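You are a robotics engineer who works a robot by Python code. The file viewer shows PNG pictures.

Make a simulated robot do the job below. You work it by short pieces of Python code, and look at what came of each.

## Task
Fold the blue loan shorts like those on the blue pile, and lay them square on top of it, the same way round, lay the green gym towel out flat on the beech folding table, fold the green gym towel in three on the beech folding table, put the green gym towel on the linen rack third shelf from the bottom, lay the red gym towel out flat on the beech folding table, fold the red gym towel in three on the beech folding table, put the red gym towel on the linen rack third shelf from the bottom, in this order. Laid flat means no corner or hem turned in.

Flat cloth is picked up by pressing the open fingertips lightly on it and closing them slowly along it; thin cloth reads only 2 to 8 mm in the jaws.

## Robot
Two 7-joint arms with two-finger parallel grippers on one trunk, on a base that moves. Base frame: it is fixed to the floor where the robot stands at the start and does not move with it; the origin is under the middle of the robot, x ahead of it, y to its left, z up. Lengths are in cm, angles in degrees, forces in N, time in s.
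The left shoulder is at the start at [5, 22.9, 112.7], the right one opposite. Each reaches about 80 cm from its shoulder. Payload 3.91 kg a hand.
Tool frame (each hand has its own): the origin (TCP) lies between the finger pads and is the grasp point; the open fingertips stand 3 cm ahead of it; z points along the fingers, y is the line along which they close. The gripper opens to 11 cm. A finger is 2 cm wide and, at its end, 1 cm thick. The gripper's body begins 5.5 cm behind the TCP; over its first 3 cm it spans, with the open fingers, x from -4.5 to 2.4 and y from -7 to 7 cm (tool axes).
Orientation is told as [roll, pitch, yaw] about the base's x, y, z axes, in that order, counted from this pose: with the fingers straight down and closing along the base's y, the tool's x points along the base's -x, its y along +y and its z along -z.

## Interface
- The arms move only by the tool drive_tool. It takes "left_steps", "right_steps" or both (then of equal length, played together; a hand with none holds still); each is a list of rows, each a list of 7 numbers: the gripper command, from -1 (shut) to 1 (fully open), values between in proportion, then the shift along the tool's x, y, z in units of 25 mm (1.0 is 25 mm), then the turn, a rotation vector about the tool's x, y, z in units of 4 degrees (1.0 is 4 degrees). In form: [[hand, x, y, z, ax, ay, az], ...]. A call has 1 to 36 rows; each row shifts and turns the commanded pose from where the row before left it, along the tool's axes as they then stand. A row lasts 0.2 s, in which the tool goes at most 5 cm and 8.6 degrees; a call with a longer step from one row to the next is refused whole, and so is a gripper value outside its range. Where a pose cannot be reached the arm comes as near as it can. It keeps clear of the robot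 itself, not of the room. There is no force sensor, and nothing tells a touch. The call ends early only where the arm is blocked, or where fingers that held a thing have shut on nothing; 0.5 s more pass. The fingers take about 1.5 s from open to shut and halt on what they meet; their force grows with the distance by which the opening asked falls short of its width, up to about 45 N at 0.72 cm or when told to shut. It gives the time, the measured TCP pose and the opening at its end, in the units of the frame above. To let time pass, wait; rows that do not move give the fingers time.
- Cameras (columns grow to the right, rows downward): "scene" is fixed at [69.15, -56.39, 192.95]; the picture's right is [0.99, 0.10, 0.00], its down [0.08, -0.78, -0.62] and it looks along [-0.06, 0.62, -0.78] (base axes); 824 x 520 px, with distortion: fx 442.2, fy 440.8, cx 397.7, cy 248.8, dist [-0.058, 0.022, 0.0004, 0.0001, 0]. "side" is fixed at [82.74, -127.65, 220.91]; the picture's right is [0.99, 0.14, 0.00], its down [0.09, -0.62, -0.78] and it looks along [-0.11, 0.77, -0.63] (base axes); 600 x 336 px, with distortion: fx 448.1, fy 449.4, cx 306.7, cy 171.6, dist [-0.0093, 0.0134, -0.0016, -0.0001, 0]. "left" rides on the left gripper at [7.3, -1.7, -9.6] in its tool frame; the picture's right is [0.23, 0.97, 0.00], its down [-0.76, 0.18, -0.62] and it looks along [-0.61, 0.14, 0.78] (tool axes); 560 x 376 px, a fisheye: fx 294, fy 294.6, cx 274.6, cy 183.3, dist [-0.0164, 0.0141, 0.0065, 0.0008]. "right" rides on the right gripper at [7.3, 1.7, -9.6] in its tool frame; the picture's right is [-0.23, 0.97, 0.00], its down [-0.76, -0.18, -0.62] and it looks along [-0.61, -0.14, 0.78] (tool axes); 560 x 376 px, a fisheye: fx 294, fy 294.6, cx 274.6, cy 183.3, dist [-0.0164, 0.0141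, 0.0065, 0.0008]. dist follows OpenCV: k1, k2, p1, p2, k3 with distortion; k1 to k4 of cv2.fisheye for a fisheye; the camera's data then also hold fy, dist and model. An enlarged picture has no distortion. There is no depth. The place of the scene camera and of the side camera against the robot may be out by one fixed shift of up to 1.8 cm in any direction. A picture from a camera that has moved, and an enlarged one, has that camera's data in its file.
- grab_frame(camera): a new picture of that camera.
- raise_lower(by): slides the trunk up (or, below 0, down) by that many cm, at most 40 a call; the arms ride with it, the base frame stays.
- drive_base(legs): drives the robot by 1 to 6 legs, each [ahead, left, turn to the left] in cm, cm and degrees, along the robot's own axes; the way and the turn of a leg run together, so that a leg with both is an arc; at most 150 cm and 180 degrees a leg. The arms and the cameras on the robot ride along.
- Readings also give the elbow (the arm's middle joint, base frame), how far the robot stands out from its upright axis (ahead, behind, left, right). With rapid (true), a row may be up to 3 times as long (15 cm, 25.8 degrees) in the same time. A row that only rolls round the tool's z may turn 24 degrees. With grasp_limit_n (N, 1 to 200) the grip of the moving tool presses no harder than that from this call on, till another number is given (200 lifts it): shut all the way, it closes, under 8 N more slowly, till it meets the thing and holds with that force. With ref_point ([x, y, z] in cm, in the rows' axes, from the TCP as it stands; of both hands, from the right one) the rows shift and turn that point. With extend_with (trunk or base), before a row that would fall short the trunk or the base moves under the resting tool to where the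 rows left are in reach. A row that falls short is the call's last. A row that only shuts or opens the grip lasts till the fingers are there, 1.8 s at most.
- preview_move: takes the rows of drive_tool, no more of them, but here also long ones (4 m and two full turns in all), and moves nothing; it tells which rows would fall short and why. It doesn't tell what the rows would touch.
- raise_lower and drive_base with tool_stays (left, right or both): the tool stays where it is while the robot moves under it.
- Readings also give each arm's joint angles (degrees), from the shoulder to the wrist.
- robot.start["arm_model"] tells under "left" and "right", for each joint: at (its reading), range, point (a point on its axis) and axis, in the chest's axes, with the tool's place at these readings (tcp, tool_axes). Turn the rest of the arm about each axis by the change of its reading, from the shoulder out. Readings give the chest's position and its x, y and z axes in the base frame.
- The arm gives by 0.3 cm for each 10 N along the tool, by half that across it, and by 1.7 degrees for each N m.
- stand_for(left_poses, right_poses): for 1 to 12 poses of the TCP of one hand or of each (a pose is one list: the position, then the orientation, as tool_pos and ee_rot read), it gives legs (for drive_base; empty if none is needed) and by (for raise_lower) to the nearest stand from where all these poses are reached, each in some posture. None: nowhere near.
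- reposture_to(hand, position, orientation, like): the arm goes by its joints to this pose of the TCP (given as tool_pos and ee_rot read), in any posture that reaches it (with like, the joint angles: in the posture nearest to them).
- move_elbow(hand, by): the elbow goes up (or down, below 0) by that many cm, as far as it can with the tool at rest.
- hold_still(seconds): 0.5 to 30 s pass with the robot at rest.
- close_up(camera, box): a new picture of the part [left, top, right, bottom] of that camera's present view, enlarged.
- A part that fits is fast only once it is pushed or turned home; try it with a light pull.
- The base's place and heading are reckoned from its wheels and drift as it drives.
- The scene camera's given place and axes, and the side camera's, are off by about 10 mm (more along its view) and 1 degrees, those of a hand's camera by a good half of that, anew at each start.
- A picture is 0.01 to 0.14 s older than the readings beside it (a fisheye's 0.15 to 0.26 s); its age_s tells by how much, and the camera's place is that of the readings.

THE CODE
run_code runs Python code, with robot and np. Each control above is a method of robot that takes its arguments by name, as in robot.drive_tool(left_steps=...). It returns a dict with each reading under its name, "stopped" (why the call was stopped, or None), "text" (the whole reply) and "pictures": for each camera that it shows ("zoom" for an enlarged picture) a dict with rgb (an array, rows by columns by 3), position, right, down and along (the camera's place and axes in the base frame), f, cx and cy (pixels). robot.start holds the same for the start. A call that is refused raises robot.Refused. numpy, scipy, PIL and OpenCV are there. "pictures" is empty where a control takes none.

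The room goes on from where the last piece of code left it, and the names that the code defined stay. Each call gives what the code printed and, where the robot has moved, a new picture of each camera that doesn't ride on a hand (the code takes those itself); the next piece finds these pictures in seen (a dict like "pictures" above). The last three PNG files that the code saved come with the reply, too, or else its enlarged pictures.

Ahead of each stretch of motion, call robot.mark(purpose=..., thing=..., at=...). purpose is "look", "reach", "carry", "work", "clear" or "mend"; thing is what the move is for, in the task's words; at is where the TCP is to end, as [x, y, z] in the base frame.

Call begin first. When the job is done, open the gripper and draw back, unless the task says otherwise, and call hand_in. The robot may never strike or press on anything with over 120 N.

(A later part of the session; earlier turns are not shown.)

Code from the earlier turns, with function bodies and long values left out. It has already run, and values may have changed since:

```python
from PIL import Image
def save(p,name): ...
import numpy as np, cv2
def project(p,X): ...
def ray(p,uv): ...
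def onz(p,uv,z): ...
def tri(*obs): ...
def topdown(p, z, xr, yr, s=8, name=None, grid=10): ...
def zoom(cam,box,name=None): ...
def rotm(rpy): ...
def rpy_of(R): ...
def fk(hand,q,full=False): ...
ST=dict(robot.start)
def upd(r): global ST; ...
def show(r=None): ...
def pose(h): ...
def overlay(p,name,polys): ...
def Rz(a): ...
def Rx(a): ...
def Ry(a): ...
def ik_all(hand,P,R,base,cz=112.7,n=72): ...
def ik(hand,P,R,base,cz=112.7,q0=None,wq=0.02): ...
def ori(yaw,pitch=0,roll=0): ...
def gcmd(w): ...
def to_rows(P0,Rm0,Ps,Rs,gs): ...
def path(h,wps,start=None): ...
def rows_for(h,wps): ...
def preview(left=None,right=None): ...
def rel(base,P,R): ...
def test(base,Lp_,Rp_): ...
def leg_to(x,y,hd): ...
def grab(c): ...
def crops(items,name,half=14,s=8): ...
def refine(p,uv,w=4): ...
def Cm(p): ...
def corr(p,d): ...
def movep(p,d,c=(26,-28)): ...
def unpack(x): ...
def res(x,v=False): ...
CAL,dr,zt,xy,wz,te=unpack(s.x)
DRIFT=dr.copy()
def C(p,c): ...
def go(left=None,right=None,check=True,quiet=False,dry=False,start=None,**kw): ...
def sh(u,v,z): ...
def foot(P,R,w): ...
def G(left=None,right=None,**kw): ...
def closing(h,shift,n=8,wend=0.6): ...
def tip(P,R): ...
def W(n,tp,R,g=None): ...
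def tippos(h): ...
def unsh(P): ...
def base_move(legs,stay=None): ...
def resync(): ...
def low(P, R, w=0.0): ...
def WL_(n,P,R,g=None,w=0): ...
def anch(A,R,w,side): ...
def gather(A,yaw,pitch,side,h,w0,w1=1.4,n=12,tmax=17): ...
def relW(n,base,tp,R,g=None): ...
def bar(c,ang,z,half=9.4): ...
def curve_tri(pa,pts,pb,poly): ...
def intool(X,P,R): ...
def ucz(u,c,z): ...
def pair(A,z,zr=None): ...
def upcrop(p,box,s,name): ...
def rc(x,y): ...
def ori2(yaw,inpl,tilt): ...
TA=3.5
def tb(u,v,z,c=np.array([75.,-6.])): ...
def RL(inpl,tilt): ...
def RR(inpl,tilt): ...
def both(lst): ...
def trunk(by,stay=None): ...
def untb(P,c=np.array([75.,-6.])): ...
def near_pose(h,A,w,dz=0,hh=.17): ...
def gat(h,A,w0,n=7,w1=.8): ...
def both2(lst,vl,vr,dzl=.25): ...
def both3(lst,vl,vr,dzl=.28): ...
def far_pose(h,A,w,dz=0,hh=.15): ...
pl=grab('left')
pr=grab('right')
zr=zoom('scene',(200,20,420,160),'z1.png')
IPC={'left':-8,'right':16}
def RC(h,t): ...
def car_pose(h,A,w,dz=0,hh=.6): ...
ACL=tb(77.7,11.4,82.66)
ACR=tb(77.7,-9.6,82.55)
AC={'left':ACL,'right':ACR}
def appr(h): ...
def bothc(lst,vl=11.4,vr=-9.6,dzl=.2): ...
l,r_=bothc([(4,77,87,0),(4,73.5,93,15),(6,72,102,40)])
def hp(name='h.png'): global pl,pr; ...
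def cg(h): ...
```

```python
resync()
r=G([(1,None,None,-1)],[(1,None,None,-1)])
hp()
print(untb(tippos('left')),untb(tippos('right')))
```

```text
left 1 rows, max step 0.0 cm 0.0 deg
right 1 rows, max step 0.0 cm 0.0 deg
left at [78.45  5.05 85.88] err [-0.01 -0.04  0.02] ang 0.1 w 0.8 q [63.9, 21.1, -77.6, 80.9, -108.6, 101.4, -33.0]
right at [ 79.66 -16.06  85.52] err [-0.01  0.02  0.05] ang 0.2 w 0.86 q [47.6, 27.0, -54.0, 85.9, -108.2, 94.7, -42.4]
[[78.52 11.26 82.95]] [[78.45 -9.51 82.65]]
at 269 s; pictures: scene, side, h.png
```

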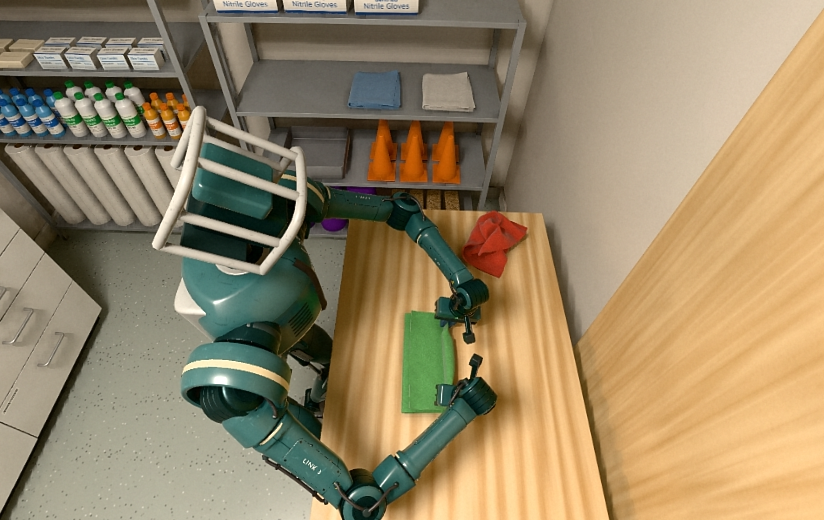

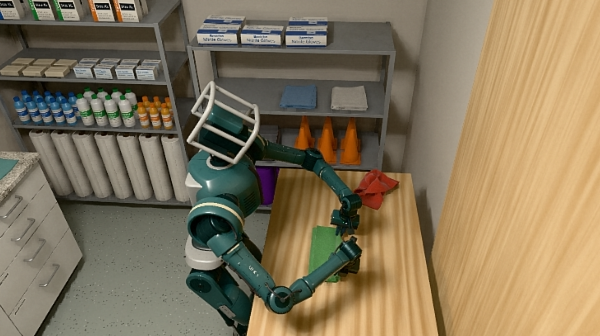

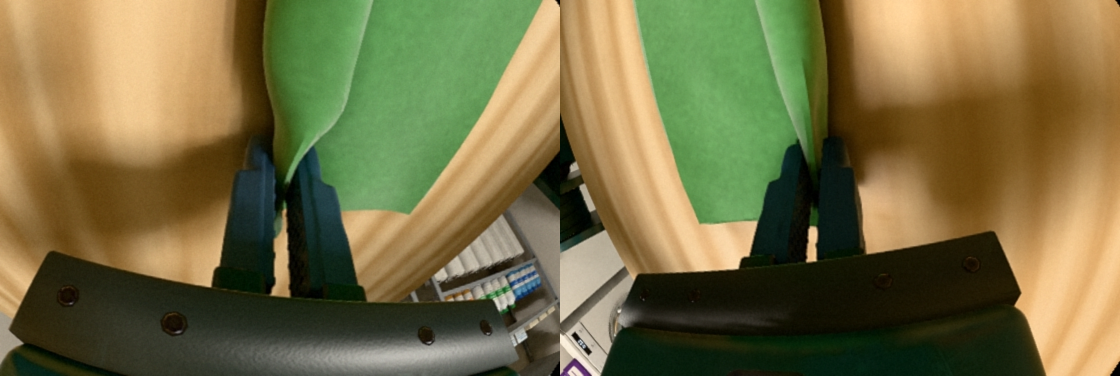

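```python
l,r_=bothc([(3,77.8,86.5,-4),(4,75,93,8),(5,75,101.5,24)],vl=11.4,vr=-9.6)
robot.mark(purpose='carry',thing='green gym towel',at=[float(x) for x in l[-1][1]])
r=G(l,r_)
hp()
zs=zoom('scene',(360,250,540,430),'z.png'); zd=zoom('side',(270,170,400,300),'z2.png')
```

```text
left 12 rows, max step 2.0 cm 3.2 deg
right 12 rows, max step 2.0 cm 3.2 deg
left at [ 73.18   4.86 104.29] err [ 0.06 -0.03 -0.12] ang 0.3 w 0.78 q [95.0, 32.8, -88.1, 125.1, -107.3, 100.4, 1.9]
right at [ 74.57 -16.41 104.  ] err [ 0.1   0.07 -0.13] ang 0.3 w 0.8 q [55.8, 38.0, -46.6, 130.9, -118.4, 100.2, -20.9]
at 273 s; pictures: scene, side, h.png, z.png, z2.png
```

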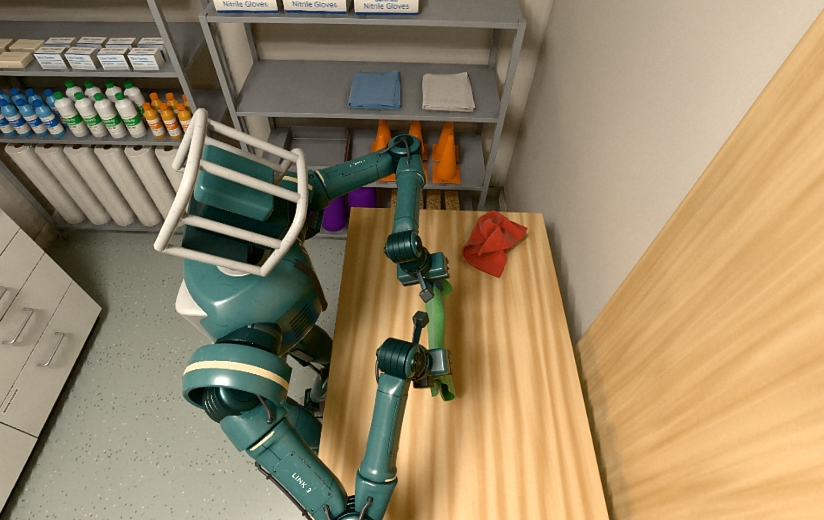

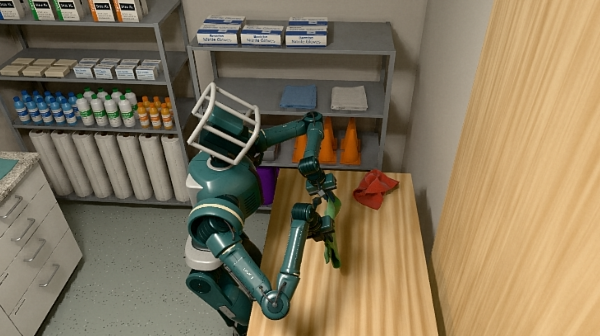

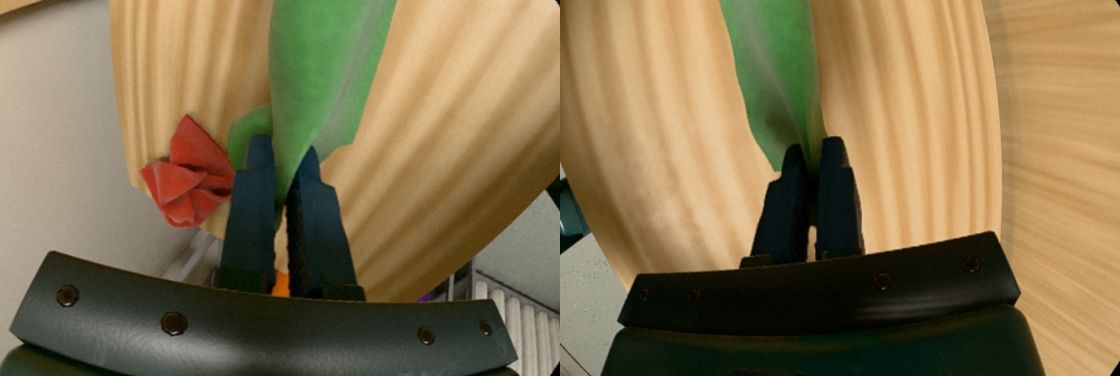

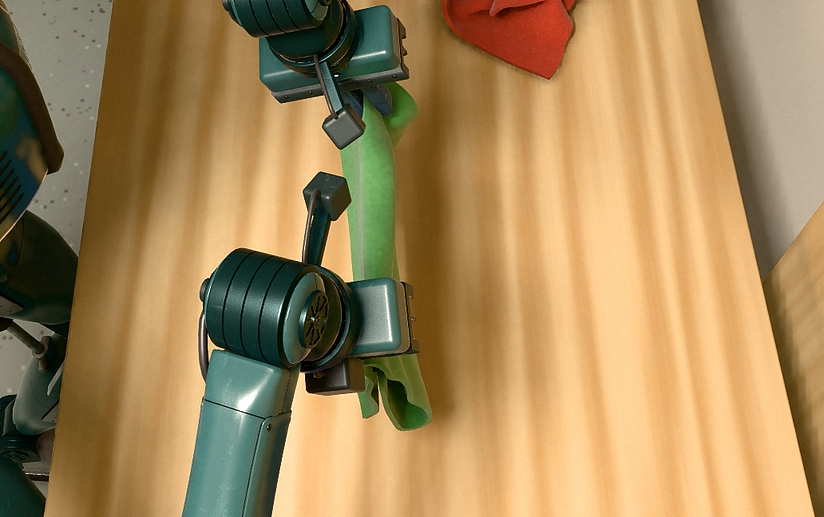

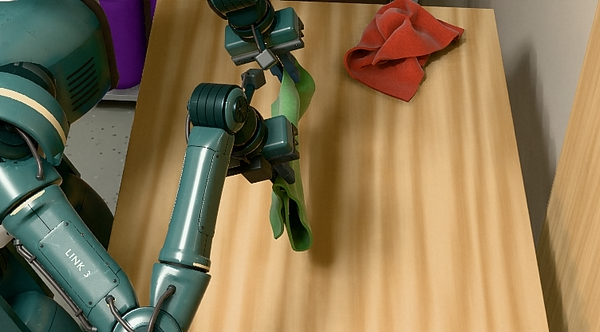

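```python
def legs_via(pts):
    b=list(ST['robot x, y, heading']); out=[]
    for x,y,hd in pts:
        d=Rz(-b[2])[:2,:2]@np.array([x-b[0],y-b[1]]); dth=(hd-b[2]+180)%360-180; th=np.radians(dth)
        if abs(th)>1e-4:
            V=np.array([[np.sin(th),-(1-np.cos(th))],[1-np.cos(th),np.sin(th)]])/th; d=np.linalg.solve(V,d)
        out.append([float(d[0]),float(d[1]),float(dth)]); b=[x,y,hd]
    return out
lg=legs_via([(11,5,45),(18,35,93.6)]); print(lg)
robot.mark(purpose='carry',thing='green gym towel',at=[4.5,76,104])
r=base_move(lg)
print(ST['left_elbow'],ST['right_elbow'],ST['stands out'])
hp()
```

```text
[[-15.668098080280693, 21.95346399332153, 41.900000000000006], [31.47271345042571, 4.180336803719793, 48.599999999999994]]
base [18.61, 33.93, 90.8] stopped stopped in leg 2: the robot was blocked (the scanner: something stands in the base's way); the commanded pose is now the measured one t 282.6 L [7.52, 74.13, 104.27] R [28.78, 74.61, 103.94] 0.76 0.8
[-19.78, 65.5, 120.61] [59.21, 61.39, 105.0] [44.0, 30.0, 44.0, 48.0]
at 283 s; pictures: scene, side, h.png
```

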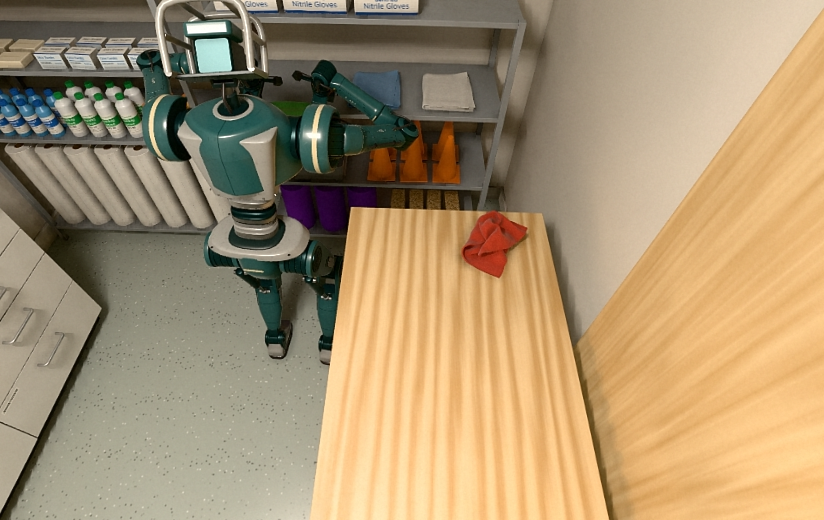

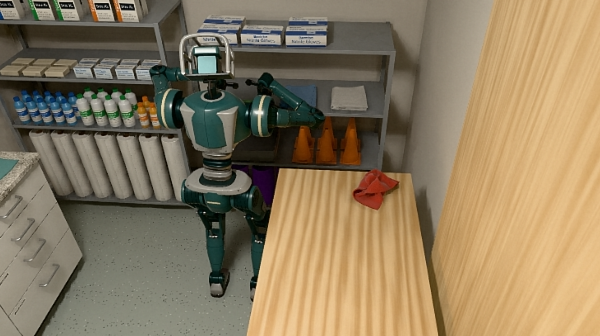

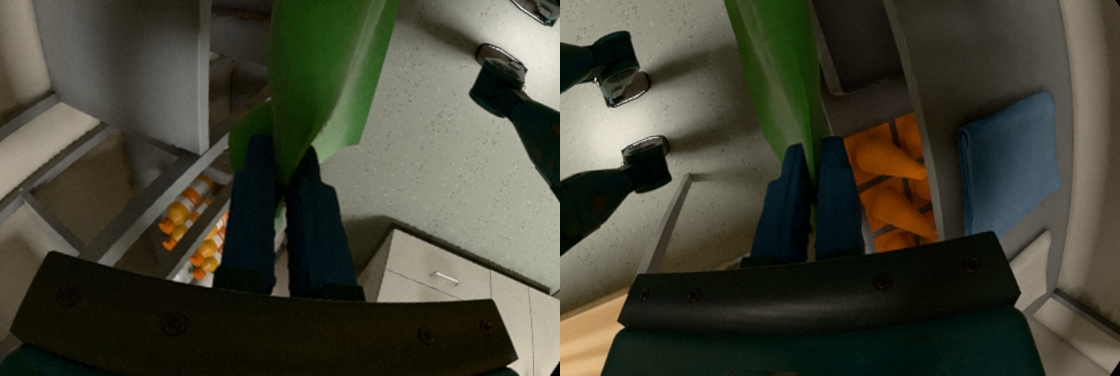

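```python
print(DRIFT, CAL)
zl=zoom('left',(0,0,300,300),'z1.png')
zr_=zoom('right',(230,0,560,300),'z2.png')
zs=zoom('scene',(220,30,420,156),'z3.png')
```

```text
[-0.04748712  0.19431433 -0.1660279 ] {'left': array([-0.35789586, -0.51861516,  1.22394737,  0.80104405,  0.14159876,
        0.84091904]), 'right': array([ 0.80800993, -0.75106532, -0.68227493, -0.01253789,  0.16117702,
       -0.27468288]), 'scene': array([ 0.0669024 , -0.6541745 ,  1.32635713, -0.37509604,  0.48854567,
       -0.34718885]), 'side': array([ 0.97499873, -0.66323505,  0.16787702,  0.40172132, -0.35046284,
        0.26185926])}
at 283 s; pictures: z1.png, z2.png, z3.png
```

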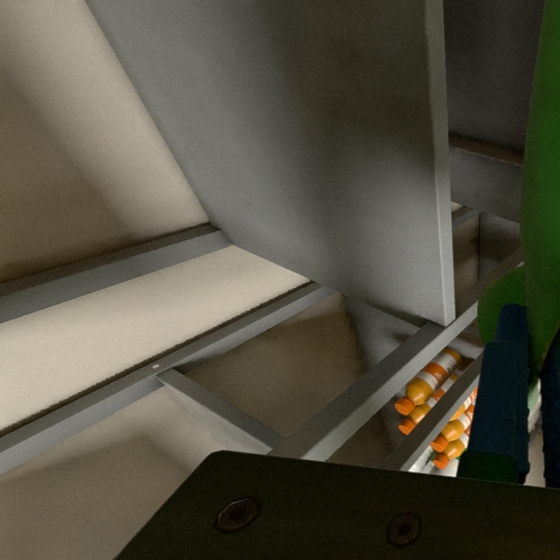

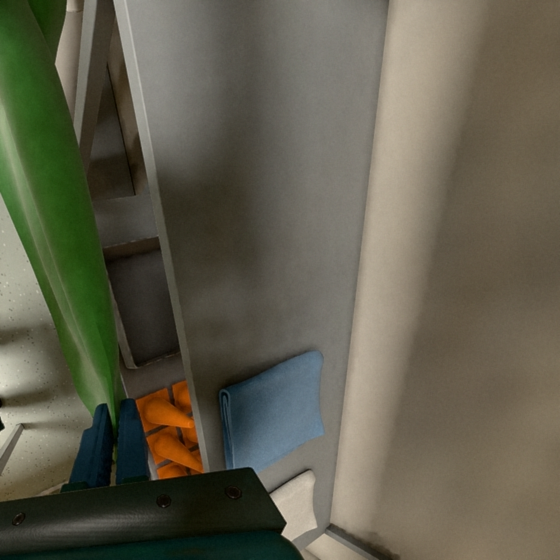

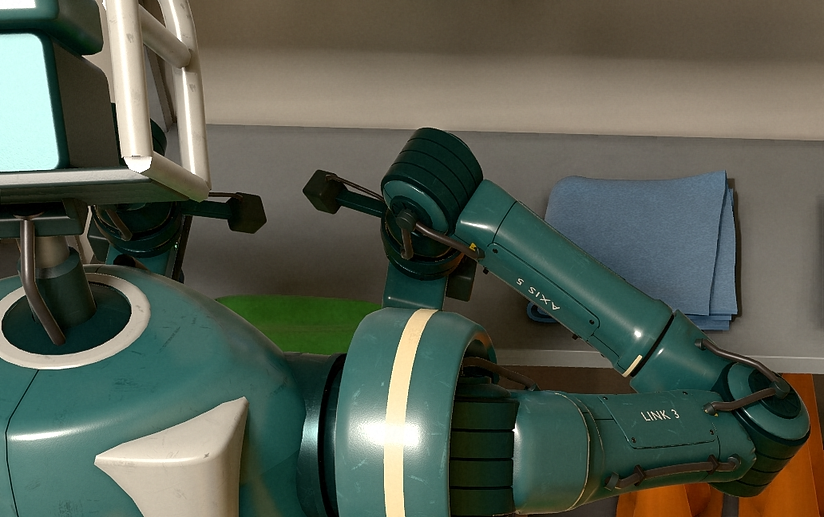

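```python
QL=C(zl,'left'); QR=C(zr_,'right'); QS=C(zs,'scene'); Q0=C(zr,'scene')
for q,uv in((QL,(247,213)),(QR,(326,191))):
    c=q['position']; print(c.round(1),project(QS,c[None]).round(0))
for nm,pp in(('left',pl),('right',pr)):
    q=C(pp,nm); 
    for back in (1,1.5,2):
        c=q['position']-back*q['along']; print(nm,back,project(QS,c[None]).round(0))
print('corner',tri((QL,(444,325)),(Q0,(152,341))))
print('back-left',tri((QL,(231,244)),(Q0,(212,158))))
print('blue far-left',tri((QR,(318,351)),(Q0,(585,197))))
print('blue far-right',tri((QR,(325,432)),(Q0,(731,193))))
print('blue near-left',tri((QR,(220,392)),(Q0,(553,318))))
for z in (86,87,88,89):
    print(z,'L front',onz(QL,[(444,325),(435,150),(426,10)],z).round(1)[:,:2].tolist(),'R front',onz(QR,[(127,5),(168,240),(206,460)],z).round(1)[:,:2].tolist())
    print('   L back',onz(QL,[(210,222),(90,8)],z).round(1)[:,:2].tolist(),'R back',onz(QR,[(388,5),(358,270),(331,520)],z).round(1)[:,:2].tolist())
    print('   scene front',onz(Q0,[(152,341),(800,360)],z).round(1)[:,:2].tolist(),'back',onz(Q0,[(236,149),(800,163)],z).round(1)[:,:2].tolist())
```

```text
[ 15.5  73.  111.5] [[222. 224.]]
[ 23.8  72.3 115.6] [[310. 189.]]
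left 1 [[228. 218.]]
left 1.5 [[231. 215.]]
left 2 [[234. 212.]]
right 1 [[303. 180.]]
right 1.5 [[299. 176.]]
right 2 [[295. 171.]]
corner (array([-8.13, 87.79, 89.21]), [0.42, 0.42])
back-left (array([-10.96, 119.86,  91.38]), [1.08, 1.08])
blue far-left (array([ 32.93, 132.77,  82.27]), [0.46, 0.46])
blue far-right (array([ 52.18, 129.89,  86.71]), [0.41, 0.41])
blue near-left (array([34.31, 99.5 , 86.46]), [0.61, 0.61])
86 L front [[-12.2, 90.3], [6.7, 91.8], [14.7, 92.6]] R front [[-7.2, 89.7], [11.3, 91.5], [47.0, 95.1]]
   L back [[-15.3, 132.6], [6.8, 135.0]] R back [[-12.8, 130.2], [18.2, 134.0], [90.1, 143.7]]
   scene front [[-10.0, 91.7], [63.3, 96.2]] back [[-12.7, 133.6], [60.3, 138.6]]
87 L front [[-11.1, 89.6], [7.0, 91.1], [14.7, 91.8]] R front [[-6.1, 89.1], [11.7, 90.9], [46.3, 94.3]]
   L back [[-14.1, 130.3], [7.2, 132.5]] R back [[-11.5, 128.2], [18.4, 131.9], [87.8, 141.3]]
   scene front [[-9.3, 90.3], [63.3, 94.8]] back [[-12.0, 131.8], [60.4, 136.7]]
88 L front [[-10.0, 88.9], [7.4, 90.3], [14.7, 91.1]] R front [[-5.1, 88.5], [12.1, 90.2], [45.5, 93.6]]
   L back [[-12.9, 128.0], [7.5, 130.1]] R back [[-10.3, 126.2], [18.6, 129.8], [85.6, 138.9]]
   scene front [[-8.6, 88.9], [63.4, 93.4]] back [[-11.2, 130.0], [60.5, 134.9]]
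89 L front [[-8.9, 88.3], [7.7, 89.6], [14.8, 90.3]] R front [[-4.0, 87.9], [12.6, 89.6], [44.7, 92.8]]
   L back [[-11.7, 125.6], [7.8, 127.7]] R back [[-9.1, 124.3], [18.8, 127.8], [83.3, 136.4]]
   scene front [[-7.8, 87.5], [63.4, 92.0]] back [[-10.4, 128.3], [60.6, 133.1]]
at 283 s; pictures: none, as the robot has not moved
```

```python
SO=np.array([-11.,89.5]); SA=4.6
def sh(s,d,z): return np.r_[SO+Rz(SA)[:2,:2]@[s,d],z]
def unsh(P):
    P=np.atleast_2d(P); return np.c_[(P[:,:2]-SO)@Rz(SA)[:2,:2],P[:,2]].round(2)
def RS(h,t): return Rz(SA+90-TA)@RC(h,t)
def boths(lst,sl=15.8,sr=36.8,dzl=.25):
    return [W(n,sh(sl,d,z+dzl),RS('left',t),*g) for n,d,z,t,*g in lst],[W(n,sh(sr,d,z),RS('right',t),*g) for n,d,z,t,*g in lst]
robot.mark(purpose='carry',thing='green gym towel',at=[2,78,104])
r=base_move(legs_via([(14.8,38.5,92.5)]))
print(unsh(tippos('left')),unsh(tippos('right')))
hp()
zl2=zoom('left',(0,0,300,300),'z1.png')
zr2=zoom('right',(230,0,560,300),'z2.png')
l,r_=boths([(5,1,103.5,36),(3,8,100,42),(3,13.5,95,42),(3,18,92,42)])
G(l,r_,dry=True)
```

```text
base [15.03, 38.8, 92.6] stopped None t 283.9 L [2.43, 78.42, 104.27] R [23.68, 79.56, 103.96] 0.76 0.8
[[ 12.12 -10.89 101.56]] [[ 32.98 -11.49 101.33]]
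left 14 rows, max step 2.7 cm 2.5 deg
right 14 rows, max step 2.9 cm 2.4 deg
every row is in reach
at 285 s; pictures: scene, side, h.png, z1.png, z2.png
```

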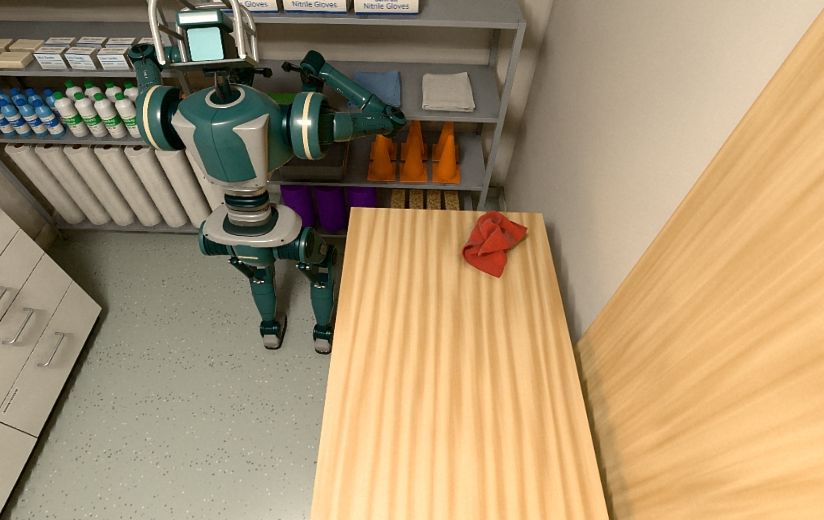

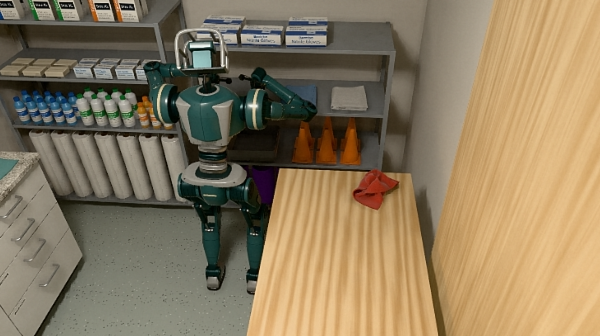

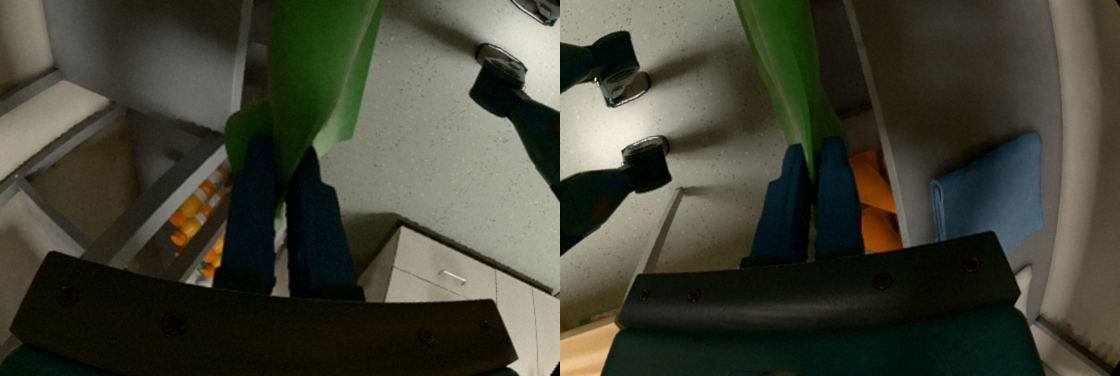

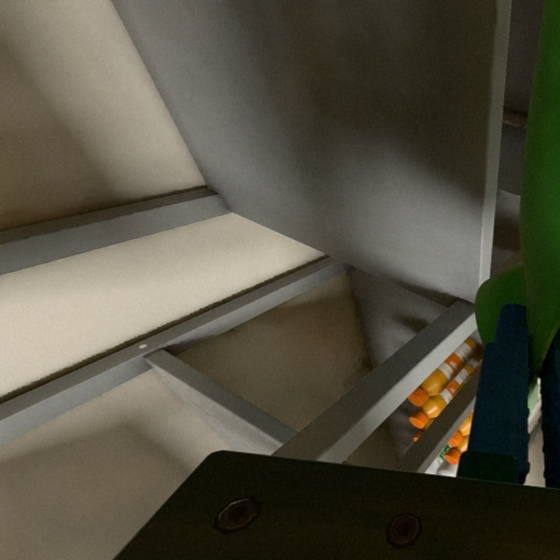

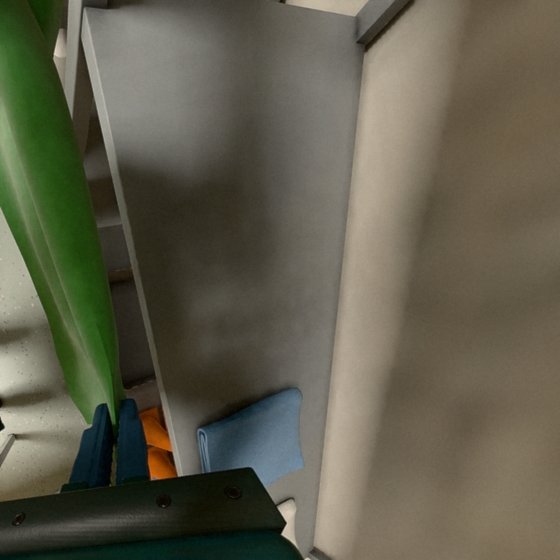

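```python
for uv in [(200,10),(500,18),(800,27)]:
    d=ray(Q0,uv)[0]; c=Q0['position']; 
    # front plane: y = 89.9 + (x+9)*0.063
    t=(89.9+(c[0]+9)*.063-c[1])/(d[1]-.063*d[0]); print('shelf4 lower edge',(c+t*d).round(1))
QL2=C(zl2,'left'); QR2=C(zr2,'right')
print(tri((QL2,(231,210)),(QR2,(357,42))))
for z in (86,87,88): print(z,unsh(onz(QR2,[(87,8),(357,42),(122,200),(175,470),(299,389),(199,430)],z)).tolist(), unsh(onz(QL2,[(231,210),(477,305),(497,10)],z)).tolist())
l,r_=boths([(6,2,103,38)])
robot.mark(purpose='carry',thing='green gym towel',at=[float(x) for x in boths([(1,30.5,89,42)])[0][0][1]])
r=G(l,r_)
print(unsh(ST['left_elbow']),unsh(ST['right_elbow']))
hp()
zl3=zoom('left',(100,0,400,300),'z1.png')
zr3=zoom('right',(160,0,490,300),'z2.png')
```

```text
shelf4 lower edge [  5.7  90.8 123.7]
shelf4 lower edge [ 33.7  92.6 123.6]
shelf4 lower edge [ 61.7  94.4 123.5]
(array([-20.33, 135.16,  82.64]), [0.58, 0.58])
86 [[-0.86, -0.15, 86.0], [-1.43, 39.16, 86.0], [12.79, -0.4, 86.0], [52.08, -0.31, 86.0], [46.12, 32.65, 86.0], [45.95, 6.12, 86.0]] [[-3.28, 40.28, 86.0], [-1.23, 0.59, 86.0], [21.29, 0.65, 86.0]]
87 [[0.13, -0.65, 87.0], [-0.41, 37.34, 87.0], [13.32, -0.88, 87.0], [51.29, -0.8, 87.0], [45.53, 31.04, 87.0], [45.37, 5.41, 87.0]] [[-2.35, 38.17, 87.0], [-0.38, 0.03, 87.0], [21.26, 0.09, 87.0]]
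88 [[1.13, -1.14, 88.0], [0.61, 35.52, 88.0], [13.86, -1.36, 88.0], [50.49, -1.29, 88.0], [44.94, 29.44, 88.0], [44.78, 4.71, 88.0]] [[-1.43, 36.06, 88.0], [0.47, -0.52, 88.0], [21.22, -0.47, 88.0]]
left 6 rows, max step 2.2 cm 2.4 deg
right 6 rows, max step 2.3 cm 2.4 deg
left at [  5.19  90.98 105.65] err [0.04 0.01 0.06] ang 0.4 w 0.76 q [95.4, 23.6, -91.8, 103.8, -123.4, 92.3, -5.6]
right at [ 26.51  92.71 105.33] err [ 0.02 -0.03  0.06] ang 0.2 w 0.78 q [58.1, 39.8, -46.4, 111.8, -126.5, 82.1, -42.8]
[[-10.65 -17.49 120.83]] [[ 64.21 -27.35 106.2 ]]
at 289 s; pictures: scene, side, h.png, z1.png, z2.png
```

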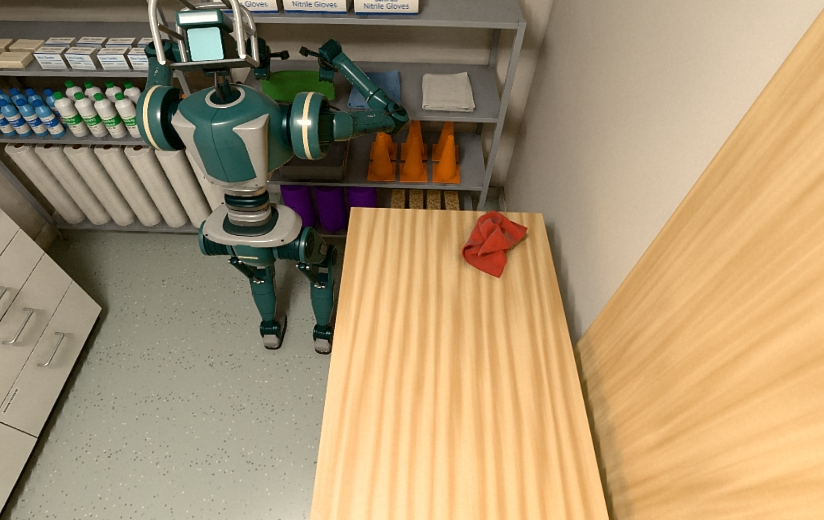

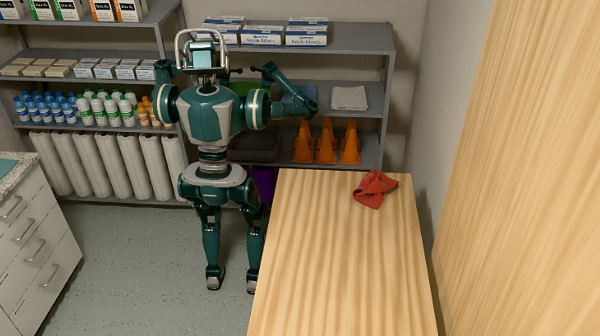

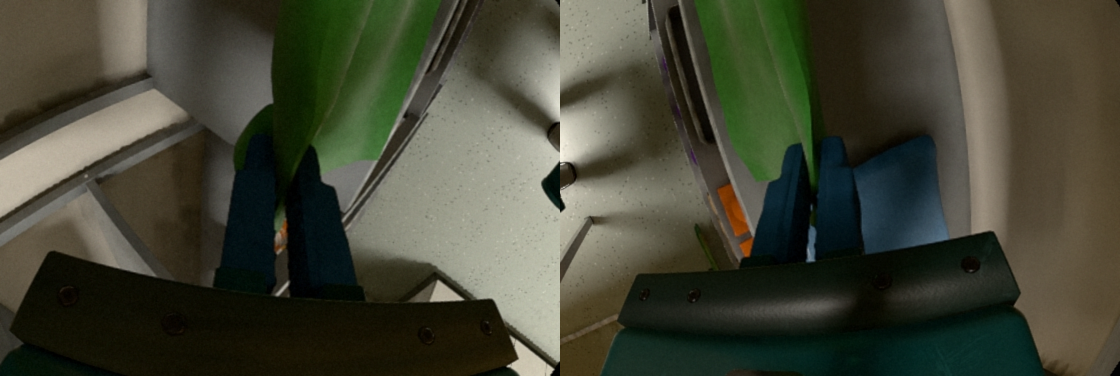

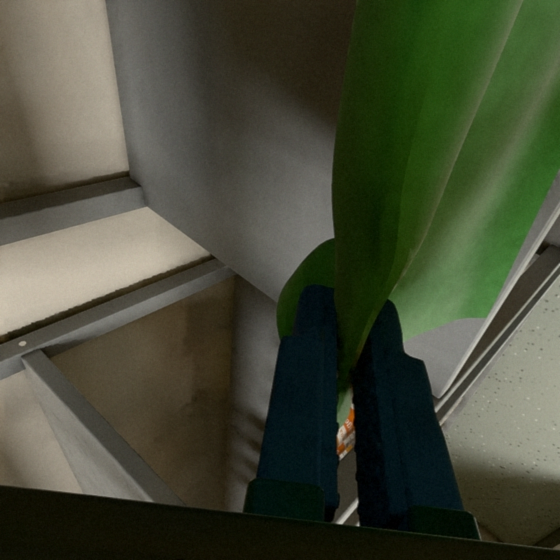

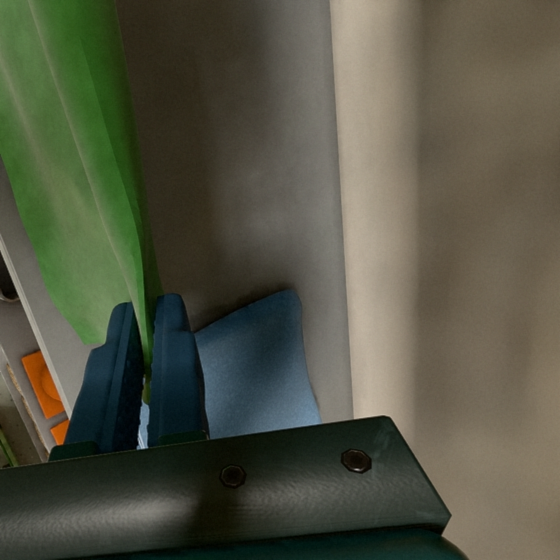

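```python
QL3=C(zl3,'left'); QR3=C(zr3,'right')
for nm,o in [('back-left',((QL2,(231,210)),(QL3,(146,205)))),('back-left0',((QL,(231,244)),(QL3,(146,205)))),('front-left',((QL,(444,325)),(QL3,(440,397)))),('blue',((QR2,(299,389)),(QR3,(293,289)))),('rivet',((QL2,(143,346)),(QL3,(22,344))))]:
    X,e=tri(*o); print(nm,unsh(X),e)
for z in (86,87,88): print(z,unsh(onz(QL3,[(146,205),(440,397),(555,190),(130,172),(107,5)],z)).tolist(), unsh(onz(QR3,[(330,5),(353,410),(5,235),(70,415),(293,289)],z)).tolist())
print(unsh(onz(C(seen['scene'],'scene'),[(262,85),(336,85)],92)))
zs=zoom('scene',(220,30,420,156),'z3.png')
```

```text
back-left [[-3.31 40.21 86.12]] [0.1, 0.1]
back-left0 [[-3.2  40.04 86.3 ]] [0.05, 0.05]
front-left [[ 0.44 -0.3  87.58]] [0.04, 0.04]
blue [[44.11 27.46 89.27]] [0.09, 0.09]
rivet [[-17.12  41.33 102.81]] [0.12, 0.12]
86 [[-3.58, 40.56, 86.0], [-1.12, -0.15, 86.0], [16.82, 0.67, 86.0], [-0.71, 43.13, 86.0], [14.59, 43.46, 86.0]] [[16.12, 41.62, 86.0], [70.12, 43.57, 86.0], [31.89, 0.51, 86.0], [47.72, 0.33, 86.0], [45.42, 31.43, 86.0]]
87 [[-2.53, 38.94, 87.0], [-0.17, -0.24, 87.0], [17.1, 0.55, 87.0], [0.23, 41.41, 87.0], [14.95, 41.73, 87.0]] [[16.67, 40.08, 87.0], [68.87, 41.96, 87.0], [31.91, 0.34, 87.0], [47.21, 0.16, 87.0], [44.99, 30.23, 87.0]]
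88 [[-1.49, 37.31, 88.0], [0.78, -0.34, 88.0], [17.37, 0.42, 88.0], [1.17, 39.68, 88.0], [15.31, 39.99, 88.0]] [[17.21, 38.54, 88.0], [67.62, 40.35, 88.0], [31.94, 0.16, 88.0], [46.71, -0.01, 88.0], [44.57, 29.03, 88.0]]
[[10.77 12.44 92.  ]
 [41.25 12.97 92.  ]]
at 289 s; pictures: z3.png
```

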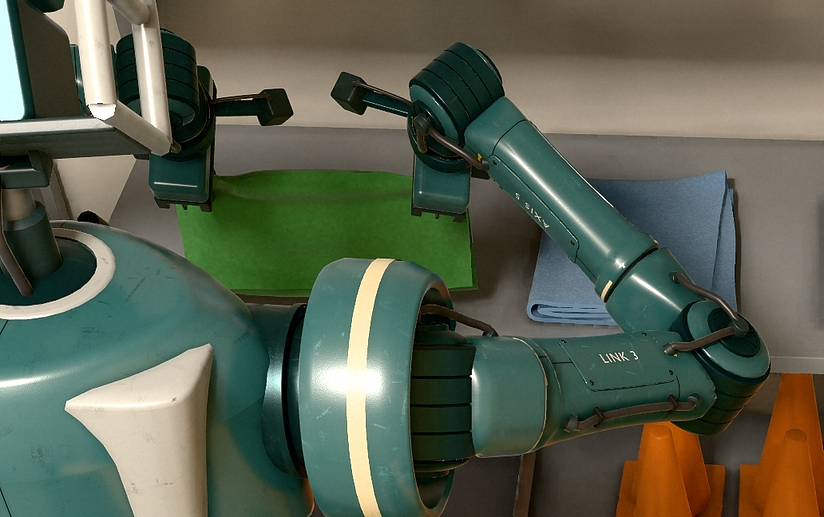

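```python
l,r_=boths([(3,7.5,99.5,42),(3,13,95,42),(3,18,91.5,42)])
r=G(l,r_)
print(unsh(ST['left_elbow']),unsh(ST['right_elbow']))
hp()
zs=zoom('scene',(220,30,420,156),'z3.png')
```

```text
left 9 rows, max step 2.4 cm 1.3 deg
right 9 rows, max step 2.4 cm 1.3 deg
left at [  3.87 106.69  94.03] err [-0.01 -0.07  0.07] ang 0.5 w 0.76 q [82.8, 9.6, -97.9, 59.2, -133.9, 64.3, -20.1]
right at [ 25.16 108.44  93.73] err [-0.06 -0.1   0.09] ang 0.5 w 0.78 q [59.5, 22.6, -53.1, 65.8, -130.5, 53.8, -66.0]
[[ -3.11 -16.18 113.99]] [[ 56.15 -23.09 104.3 ]]
at 291 s; pictures: scene, side, h.png, z3.png
```

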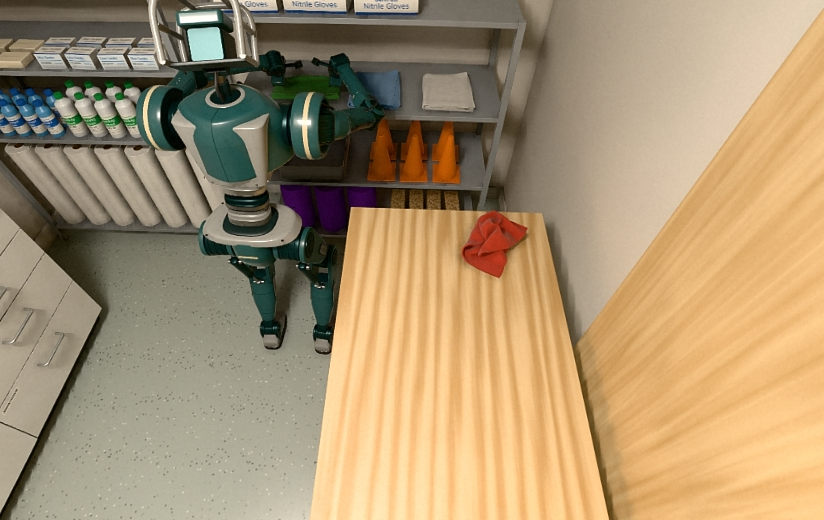

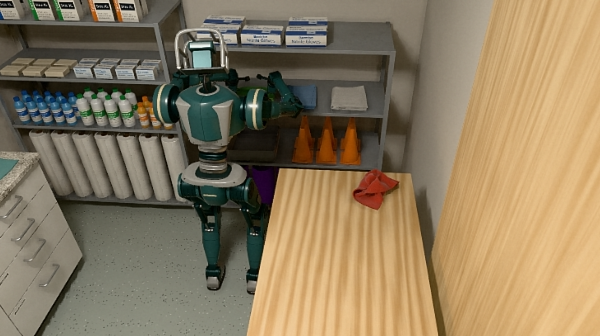

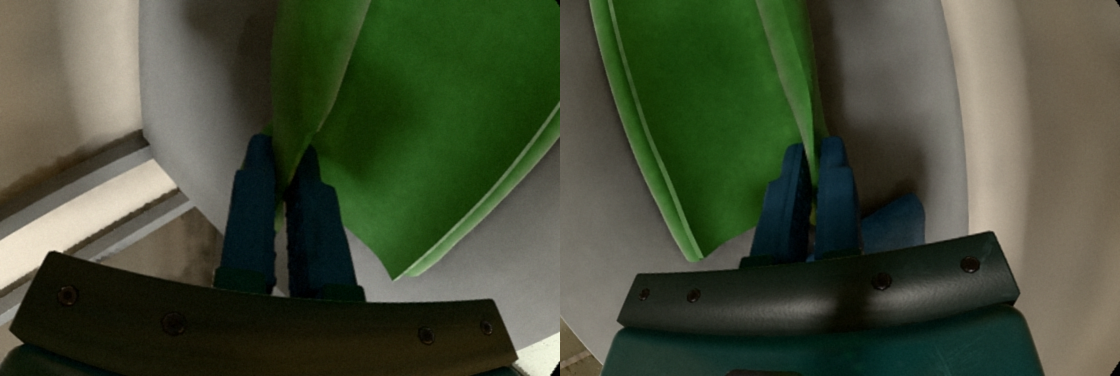

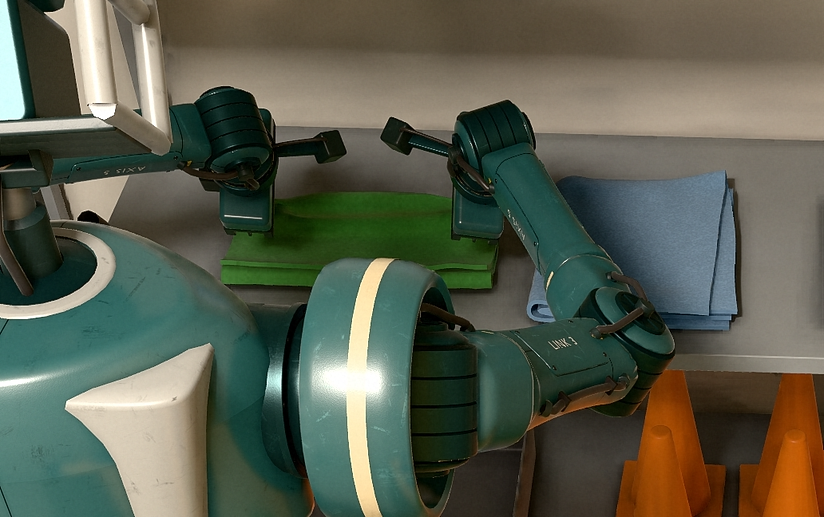

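```python
r=robot.move_elbow(hand='left',by=-14); upd(r); print(r['stopped'],unsh(ST['left_elbow']),ST['left_joint angles'],unsh(tippos('left')),ST['left_tool_pos'],ST['left_grip_width'])
QS=C(zs,'scene')
print(unsh(onz(QS,[(222,283),(492,288),(222,262),(495,267)],87.6)))
hp()
zs=zoom('scene',(190,10,390,136),'z3.png')
```

```text
None [[ -1.49 -18.54 105.5 ]] [64.2, 5.8, -60.5, 58.8, -161.9, 74.4, -37.9] [[15.8  18.   91.75]] [3.94, 106.77, 93.98] 0.76
[[14.4   9.58 87.6 ]
 [42.4   9.58 87.6 ]
 [13.66 13.4  87.6 ]
 [42.34 13.41 87.6 ]]
at 292 s; pictures: scene, side, h.png, z3.png
```

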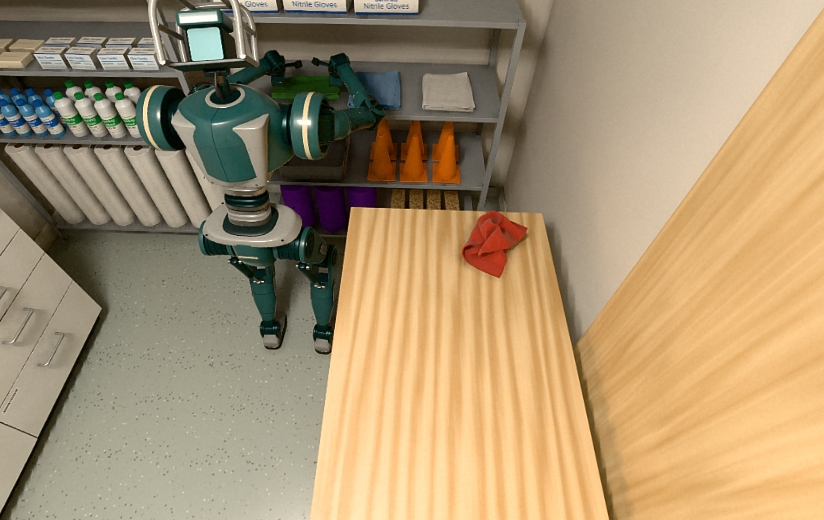

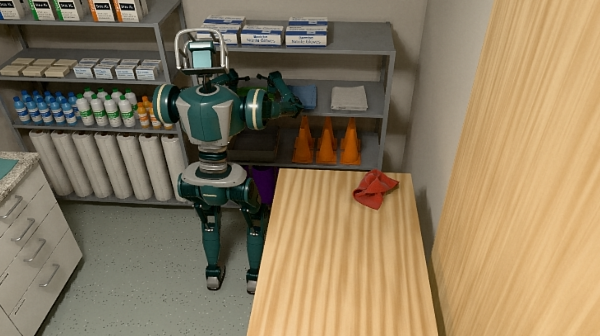

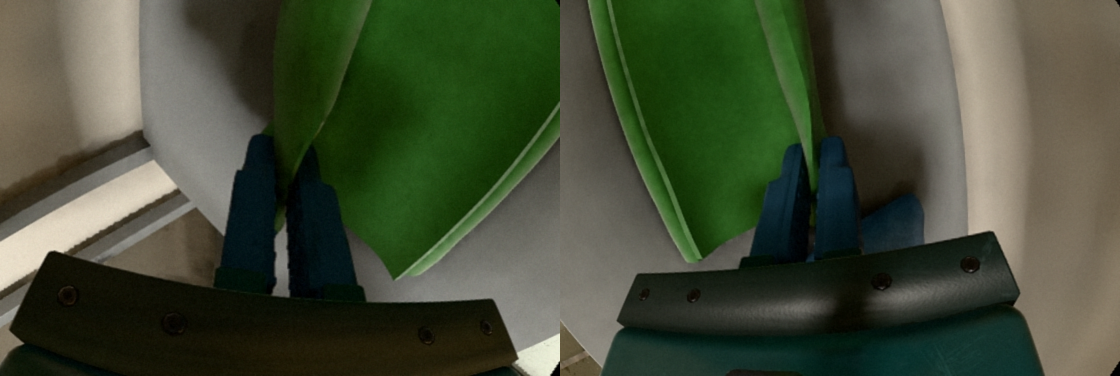

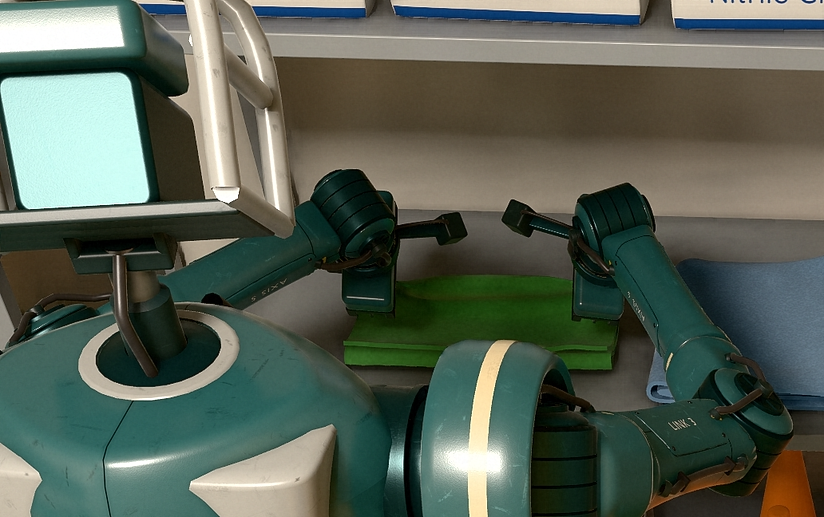

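```python
def wr(h):
    P,R=pose(h); return P-19*R[:,2]
def postgap(dd=0,ds=0):
    E=unsh(ST['left_elbow'])[0]+[ds,dd,0]; Wr=unsh(wr('left'))[0]+[ds,dd,0]; c=np.array([.3,-.3])
    t=np.linspace(0,1,50)[:,None]; S=E+(Wr-E)*t; dist=np.linalg.norm(S[:,:2]-c,axis=1); i=dist.argmin()
    return round(float(dist[i]),1),'at frac',round(float(t[i,0]),2),E.round(1),Wr.round(1)
print(postgap())
l,r_=boths([(4,21.6,90.3,42)],17.1,38.1)
r=G(l,r_)
for dd in (0,8,9,10,12): print(dd,postgap(dd))
print(unsh(ST['right_elbow']))
hp()
```

```text
(11.1, 'at frac', 0.49, array([ -1.5, -18.5, 105.5]), array([ 18.9,   3.5, 108. ]))
left 4 rows, max step 1.0 cm 0.0 deg
right 4 rows, max step 1.0 cm 0.0 deg
left at [  4.92 110.48  92.79] err [0.03 0.03 0.03] ang 0.5 w 0.76 q [71.0, -2.5, -66.8, 36.8, -155.4, 62.8, -39.6]
right at [ 26.23 112.1   92.55] err [ 0.01 -0.13  0.11] ang 0.5 w 0.78 q [63.3, 17.1, -52.4, 49.4, -125.2, 48.8, -77.0]
0 (12.2, 'at frac', 0.43, array([  3.2, -17.6, 108.8]), array([ 20.2,   7.1, 106.9]))
8 (7.7, 'at frac', 0.2, array([  3.2,  -9.6, 108.8]), array([ 20.2,  15.1, 106.9]))
9 (7.1, 'at frac', 0.18, array([  3.2,  -8.6, 108.8]), array([ 20.2,  16.1, 106.9]))
10 (6.5, 'at frac', 0.14, array([  3.2,  -7.6, 108.8]), array([ 20.2,  17.1, 106.9]))
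12 (5.4, 'at frac', 0.08, array([  3.2,  -5.6, 108.8]), array([ 20.2,  19.1, 106.9]))
[[ 53.35 -21.35 105.69]]
at 293 s; pictures: scene, side, h.png
```

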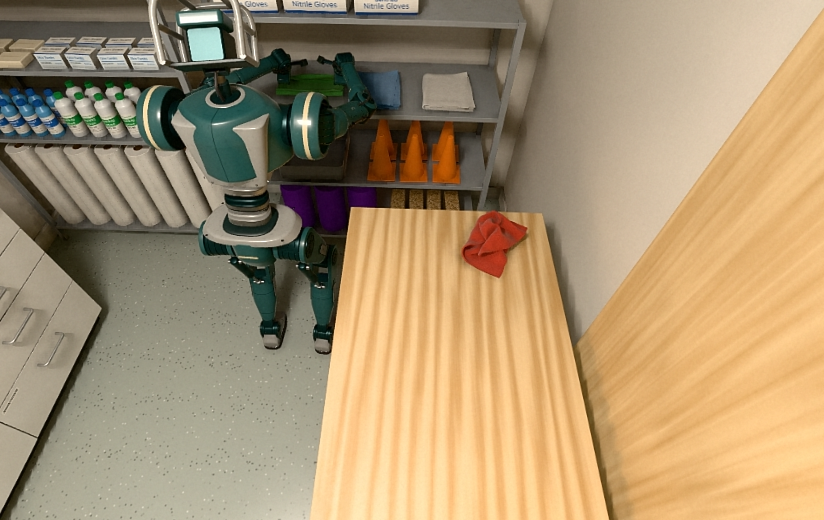

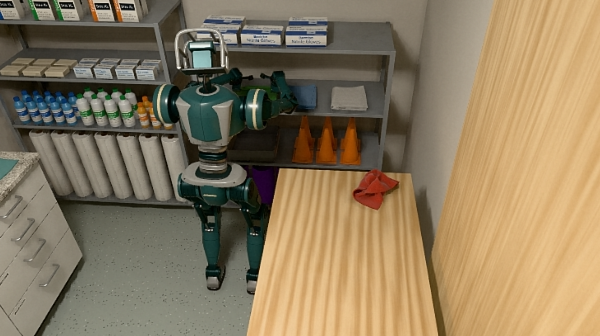

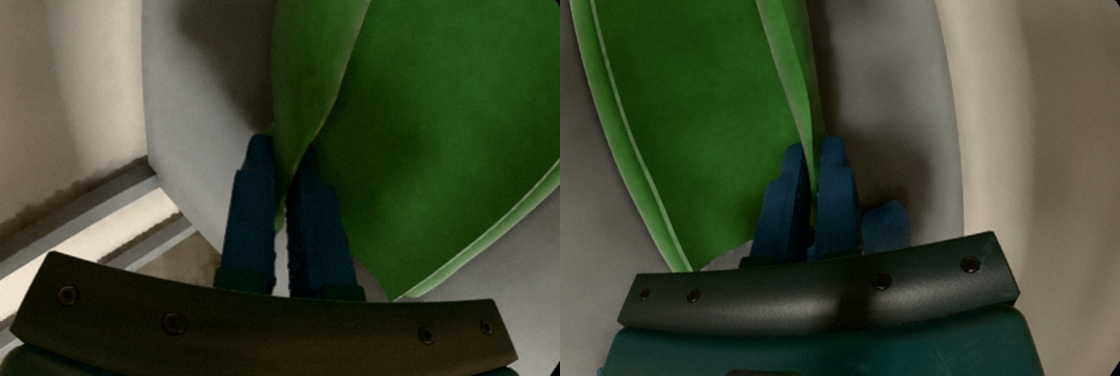

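```python
b=ST['robot x, y, heading']; dxy=Rz(SA)[:2,:2]@[.3,9.]
r=base_move(legs_via([(b[0]+dxy[0],b[1]+dxy[1],b[2])]))
print(unsh(tippos('left')),unsh(tippos('right')),postgap())
hp()
zs=zoom('scene',(190,10,390,136),'z3.png')
QL4=C(pl,'left'); QR4=C(pr,'right')
```

```text
base [14.42, 48.01, 92.4] stopped None t 294.9 L [4.62, 119.62, 92.83] R [25.98, 121.18, 92.53] 0.76 0.78
[[17.58 30.74 90.61]] [[38.57 30.54 90.39]] (7.3, 'at frac', 0.16, array([  3.5,  -8.4, 108.8]), array([ 20.6,  16.3, 106.9]))
at 295 s; pictures: scene, side, h.png, z3.png
```

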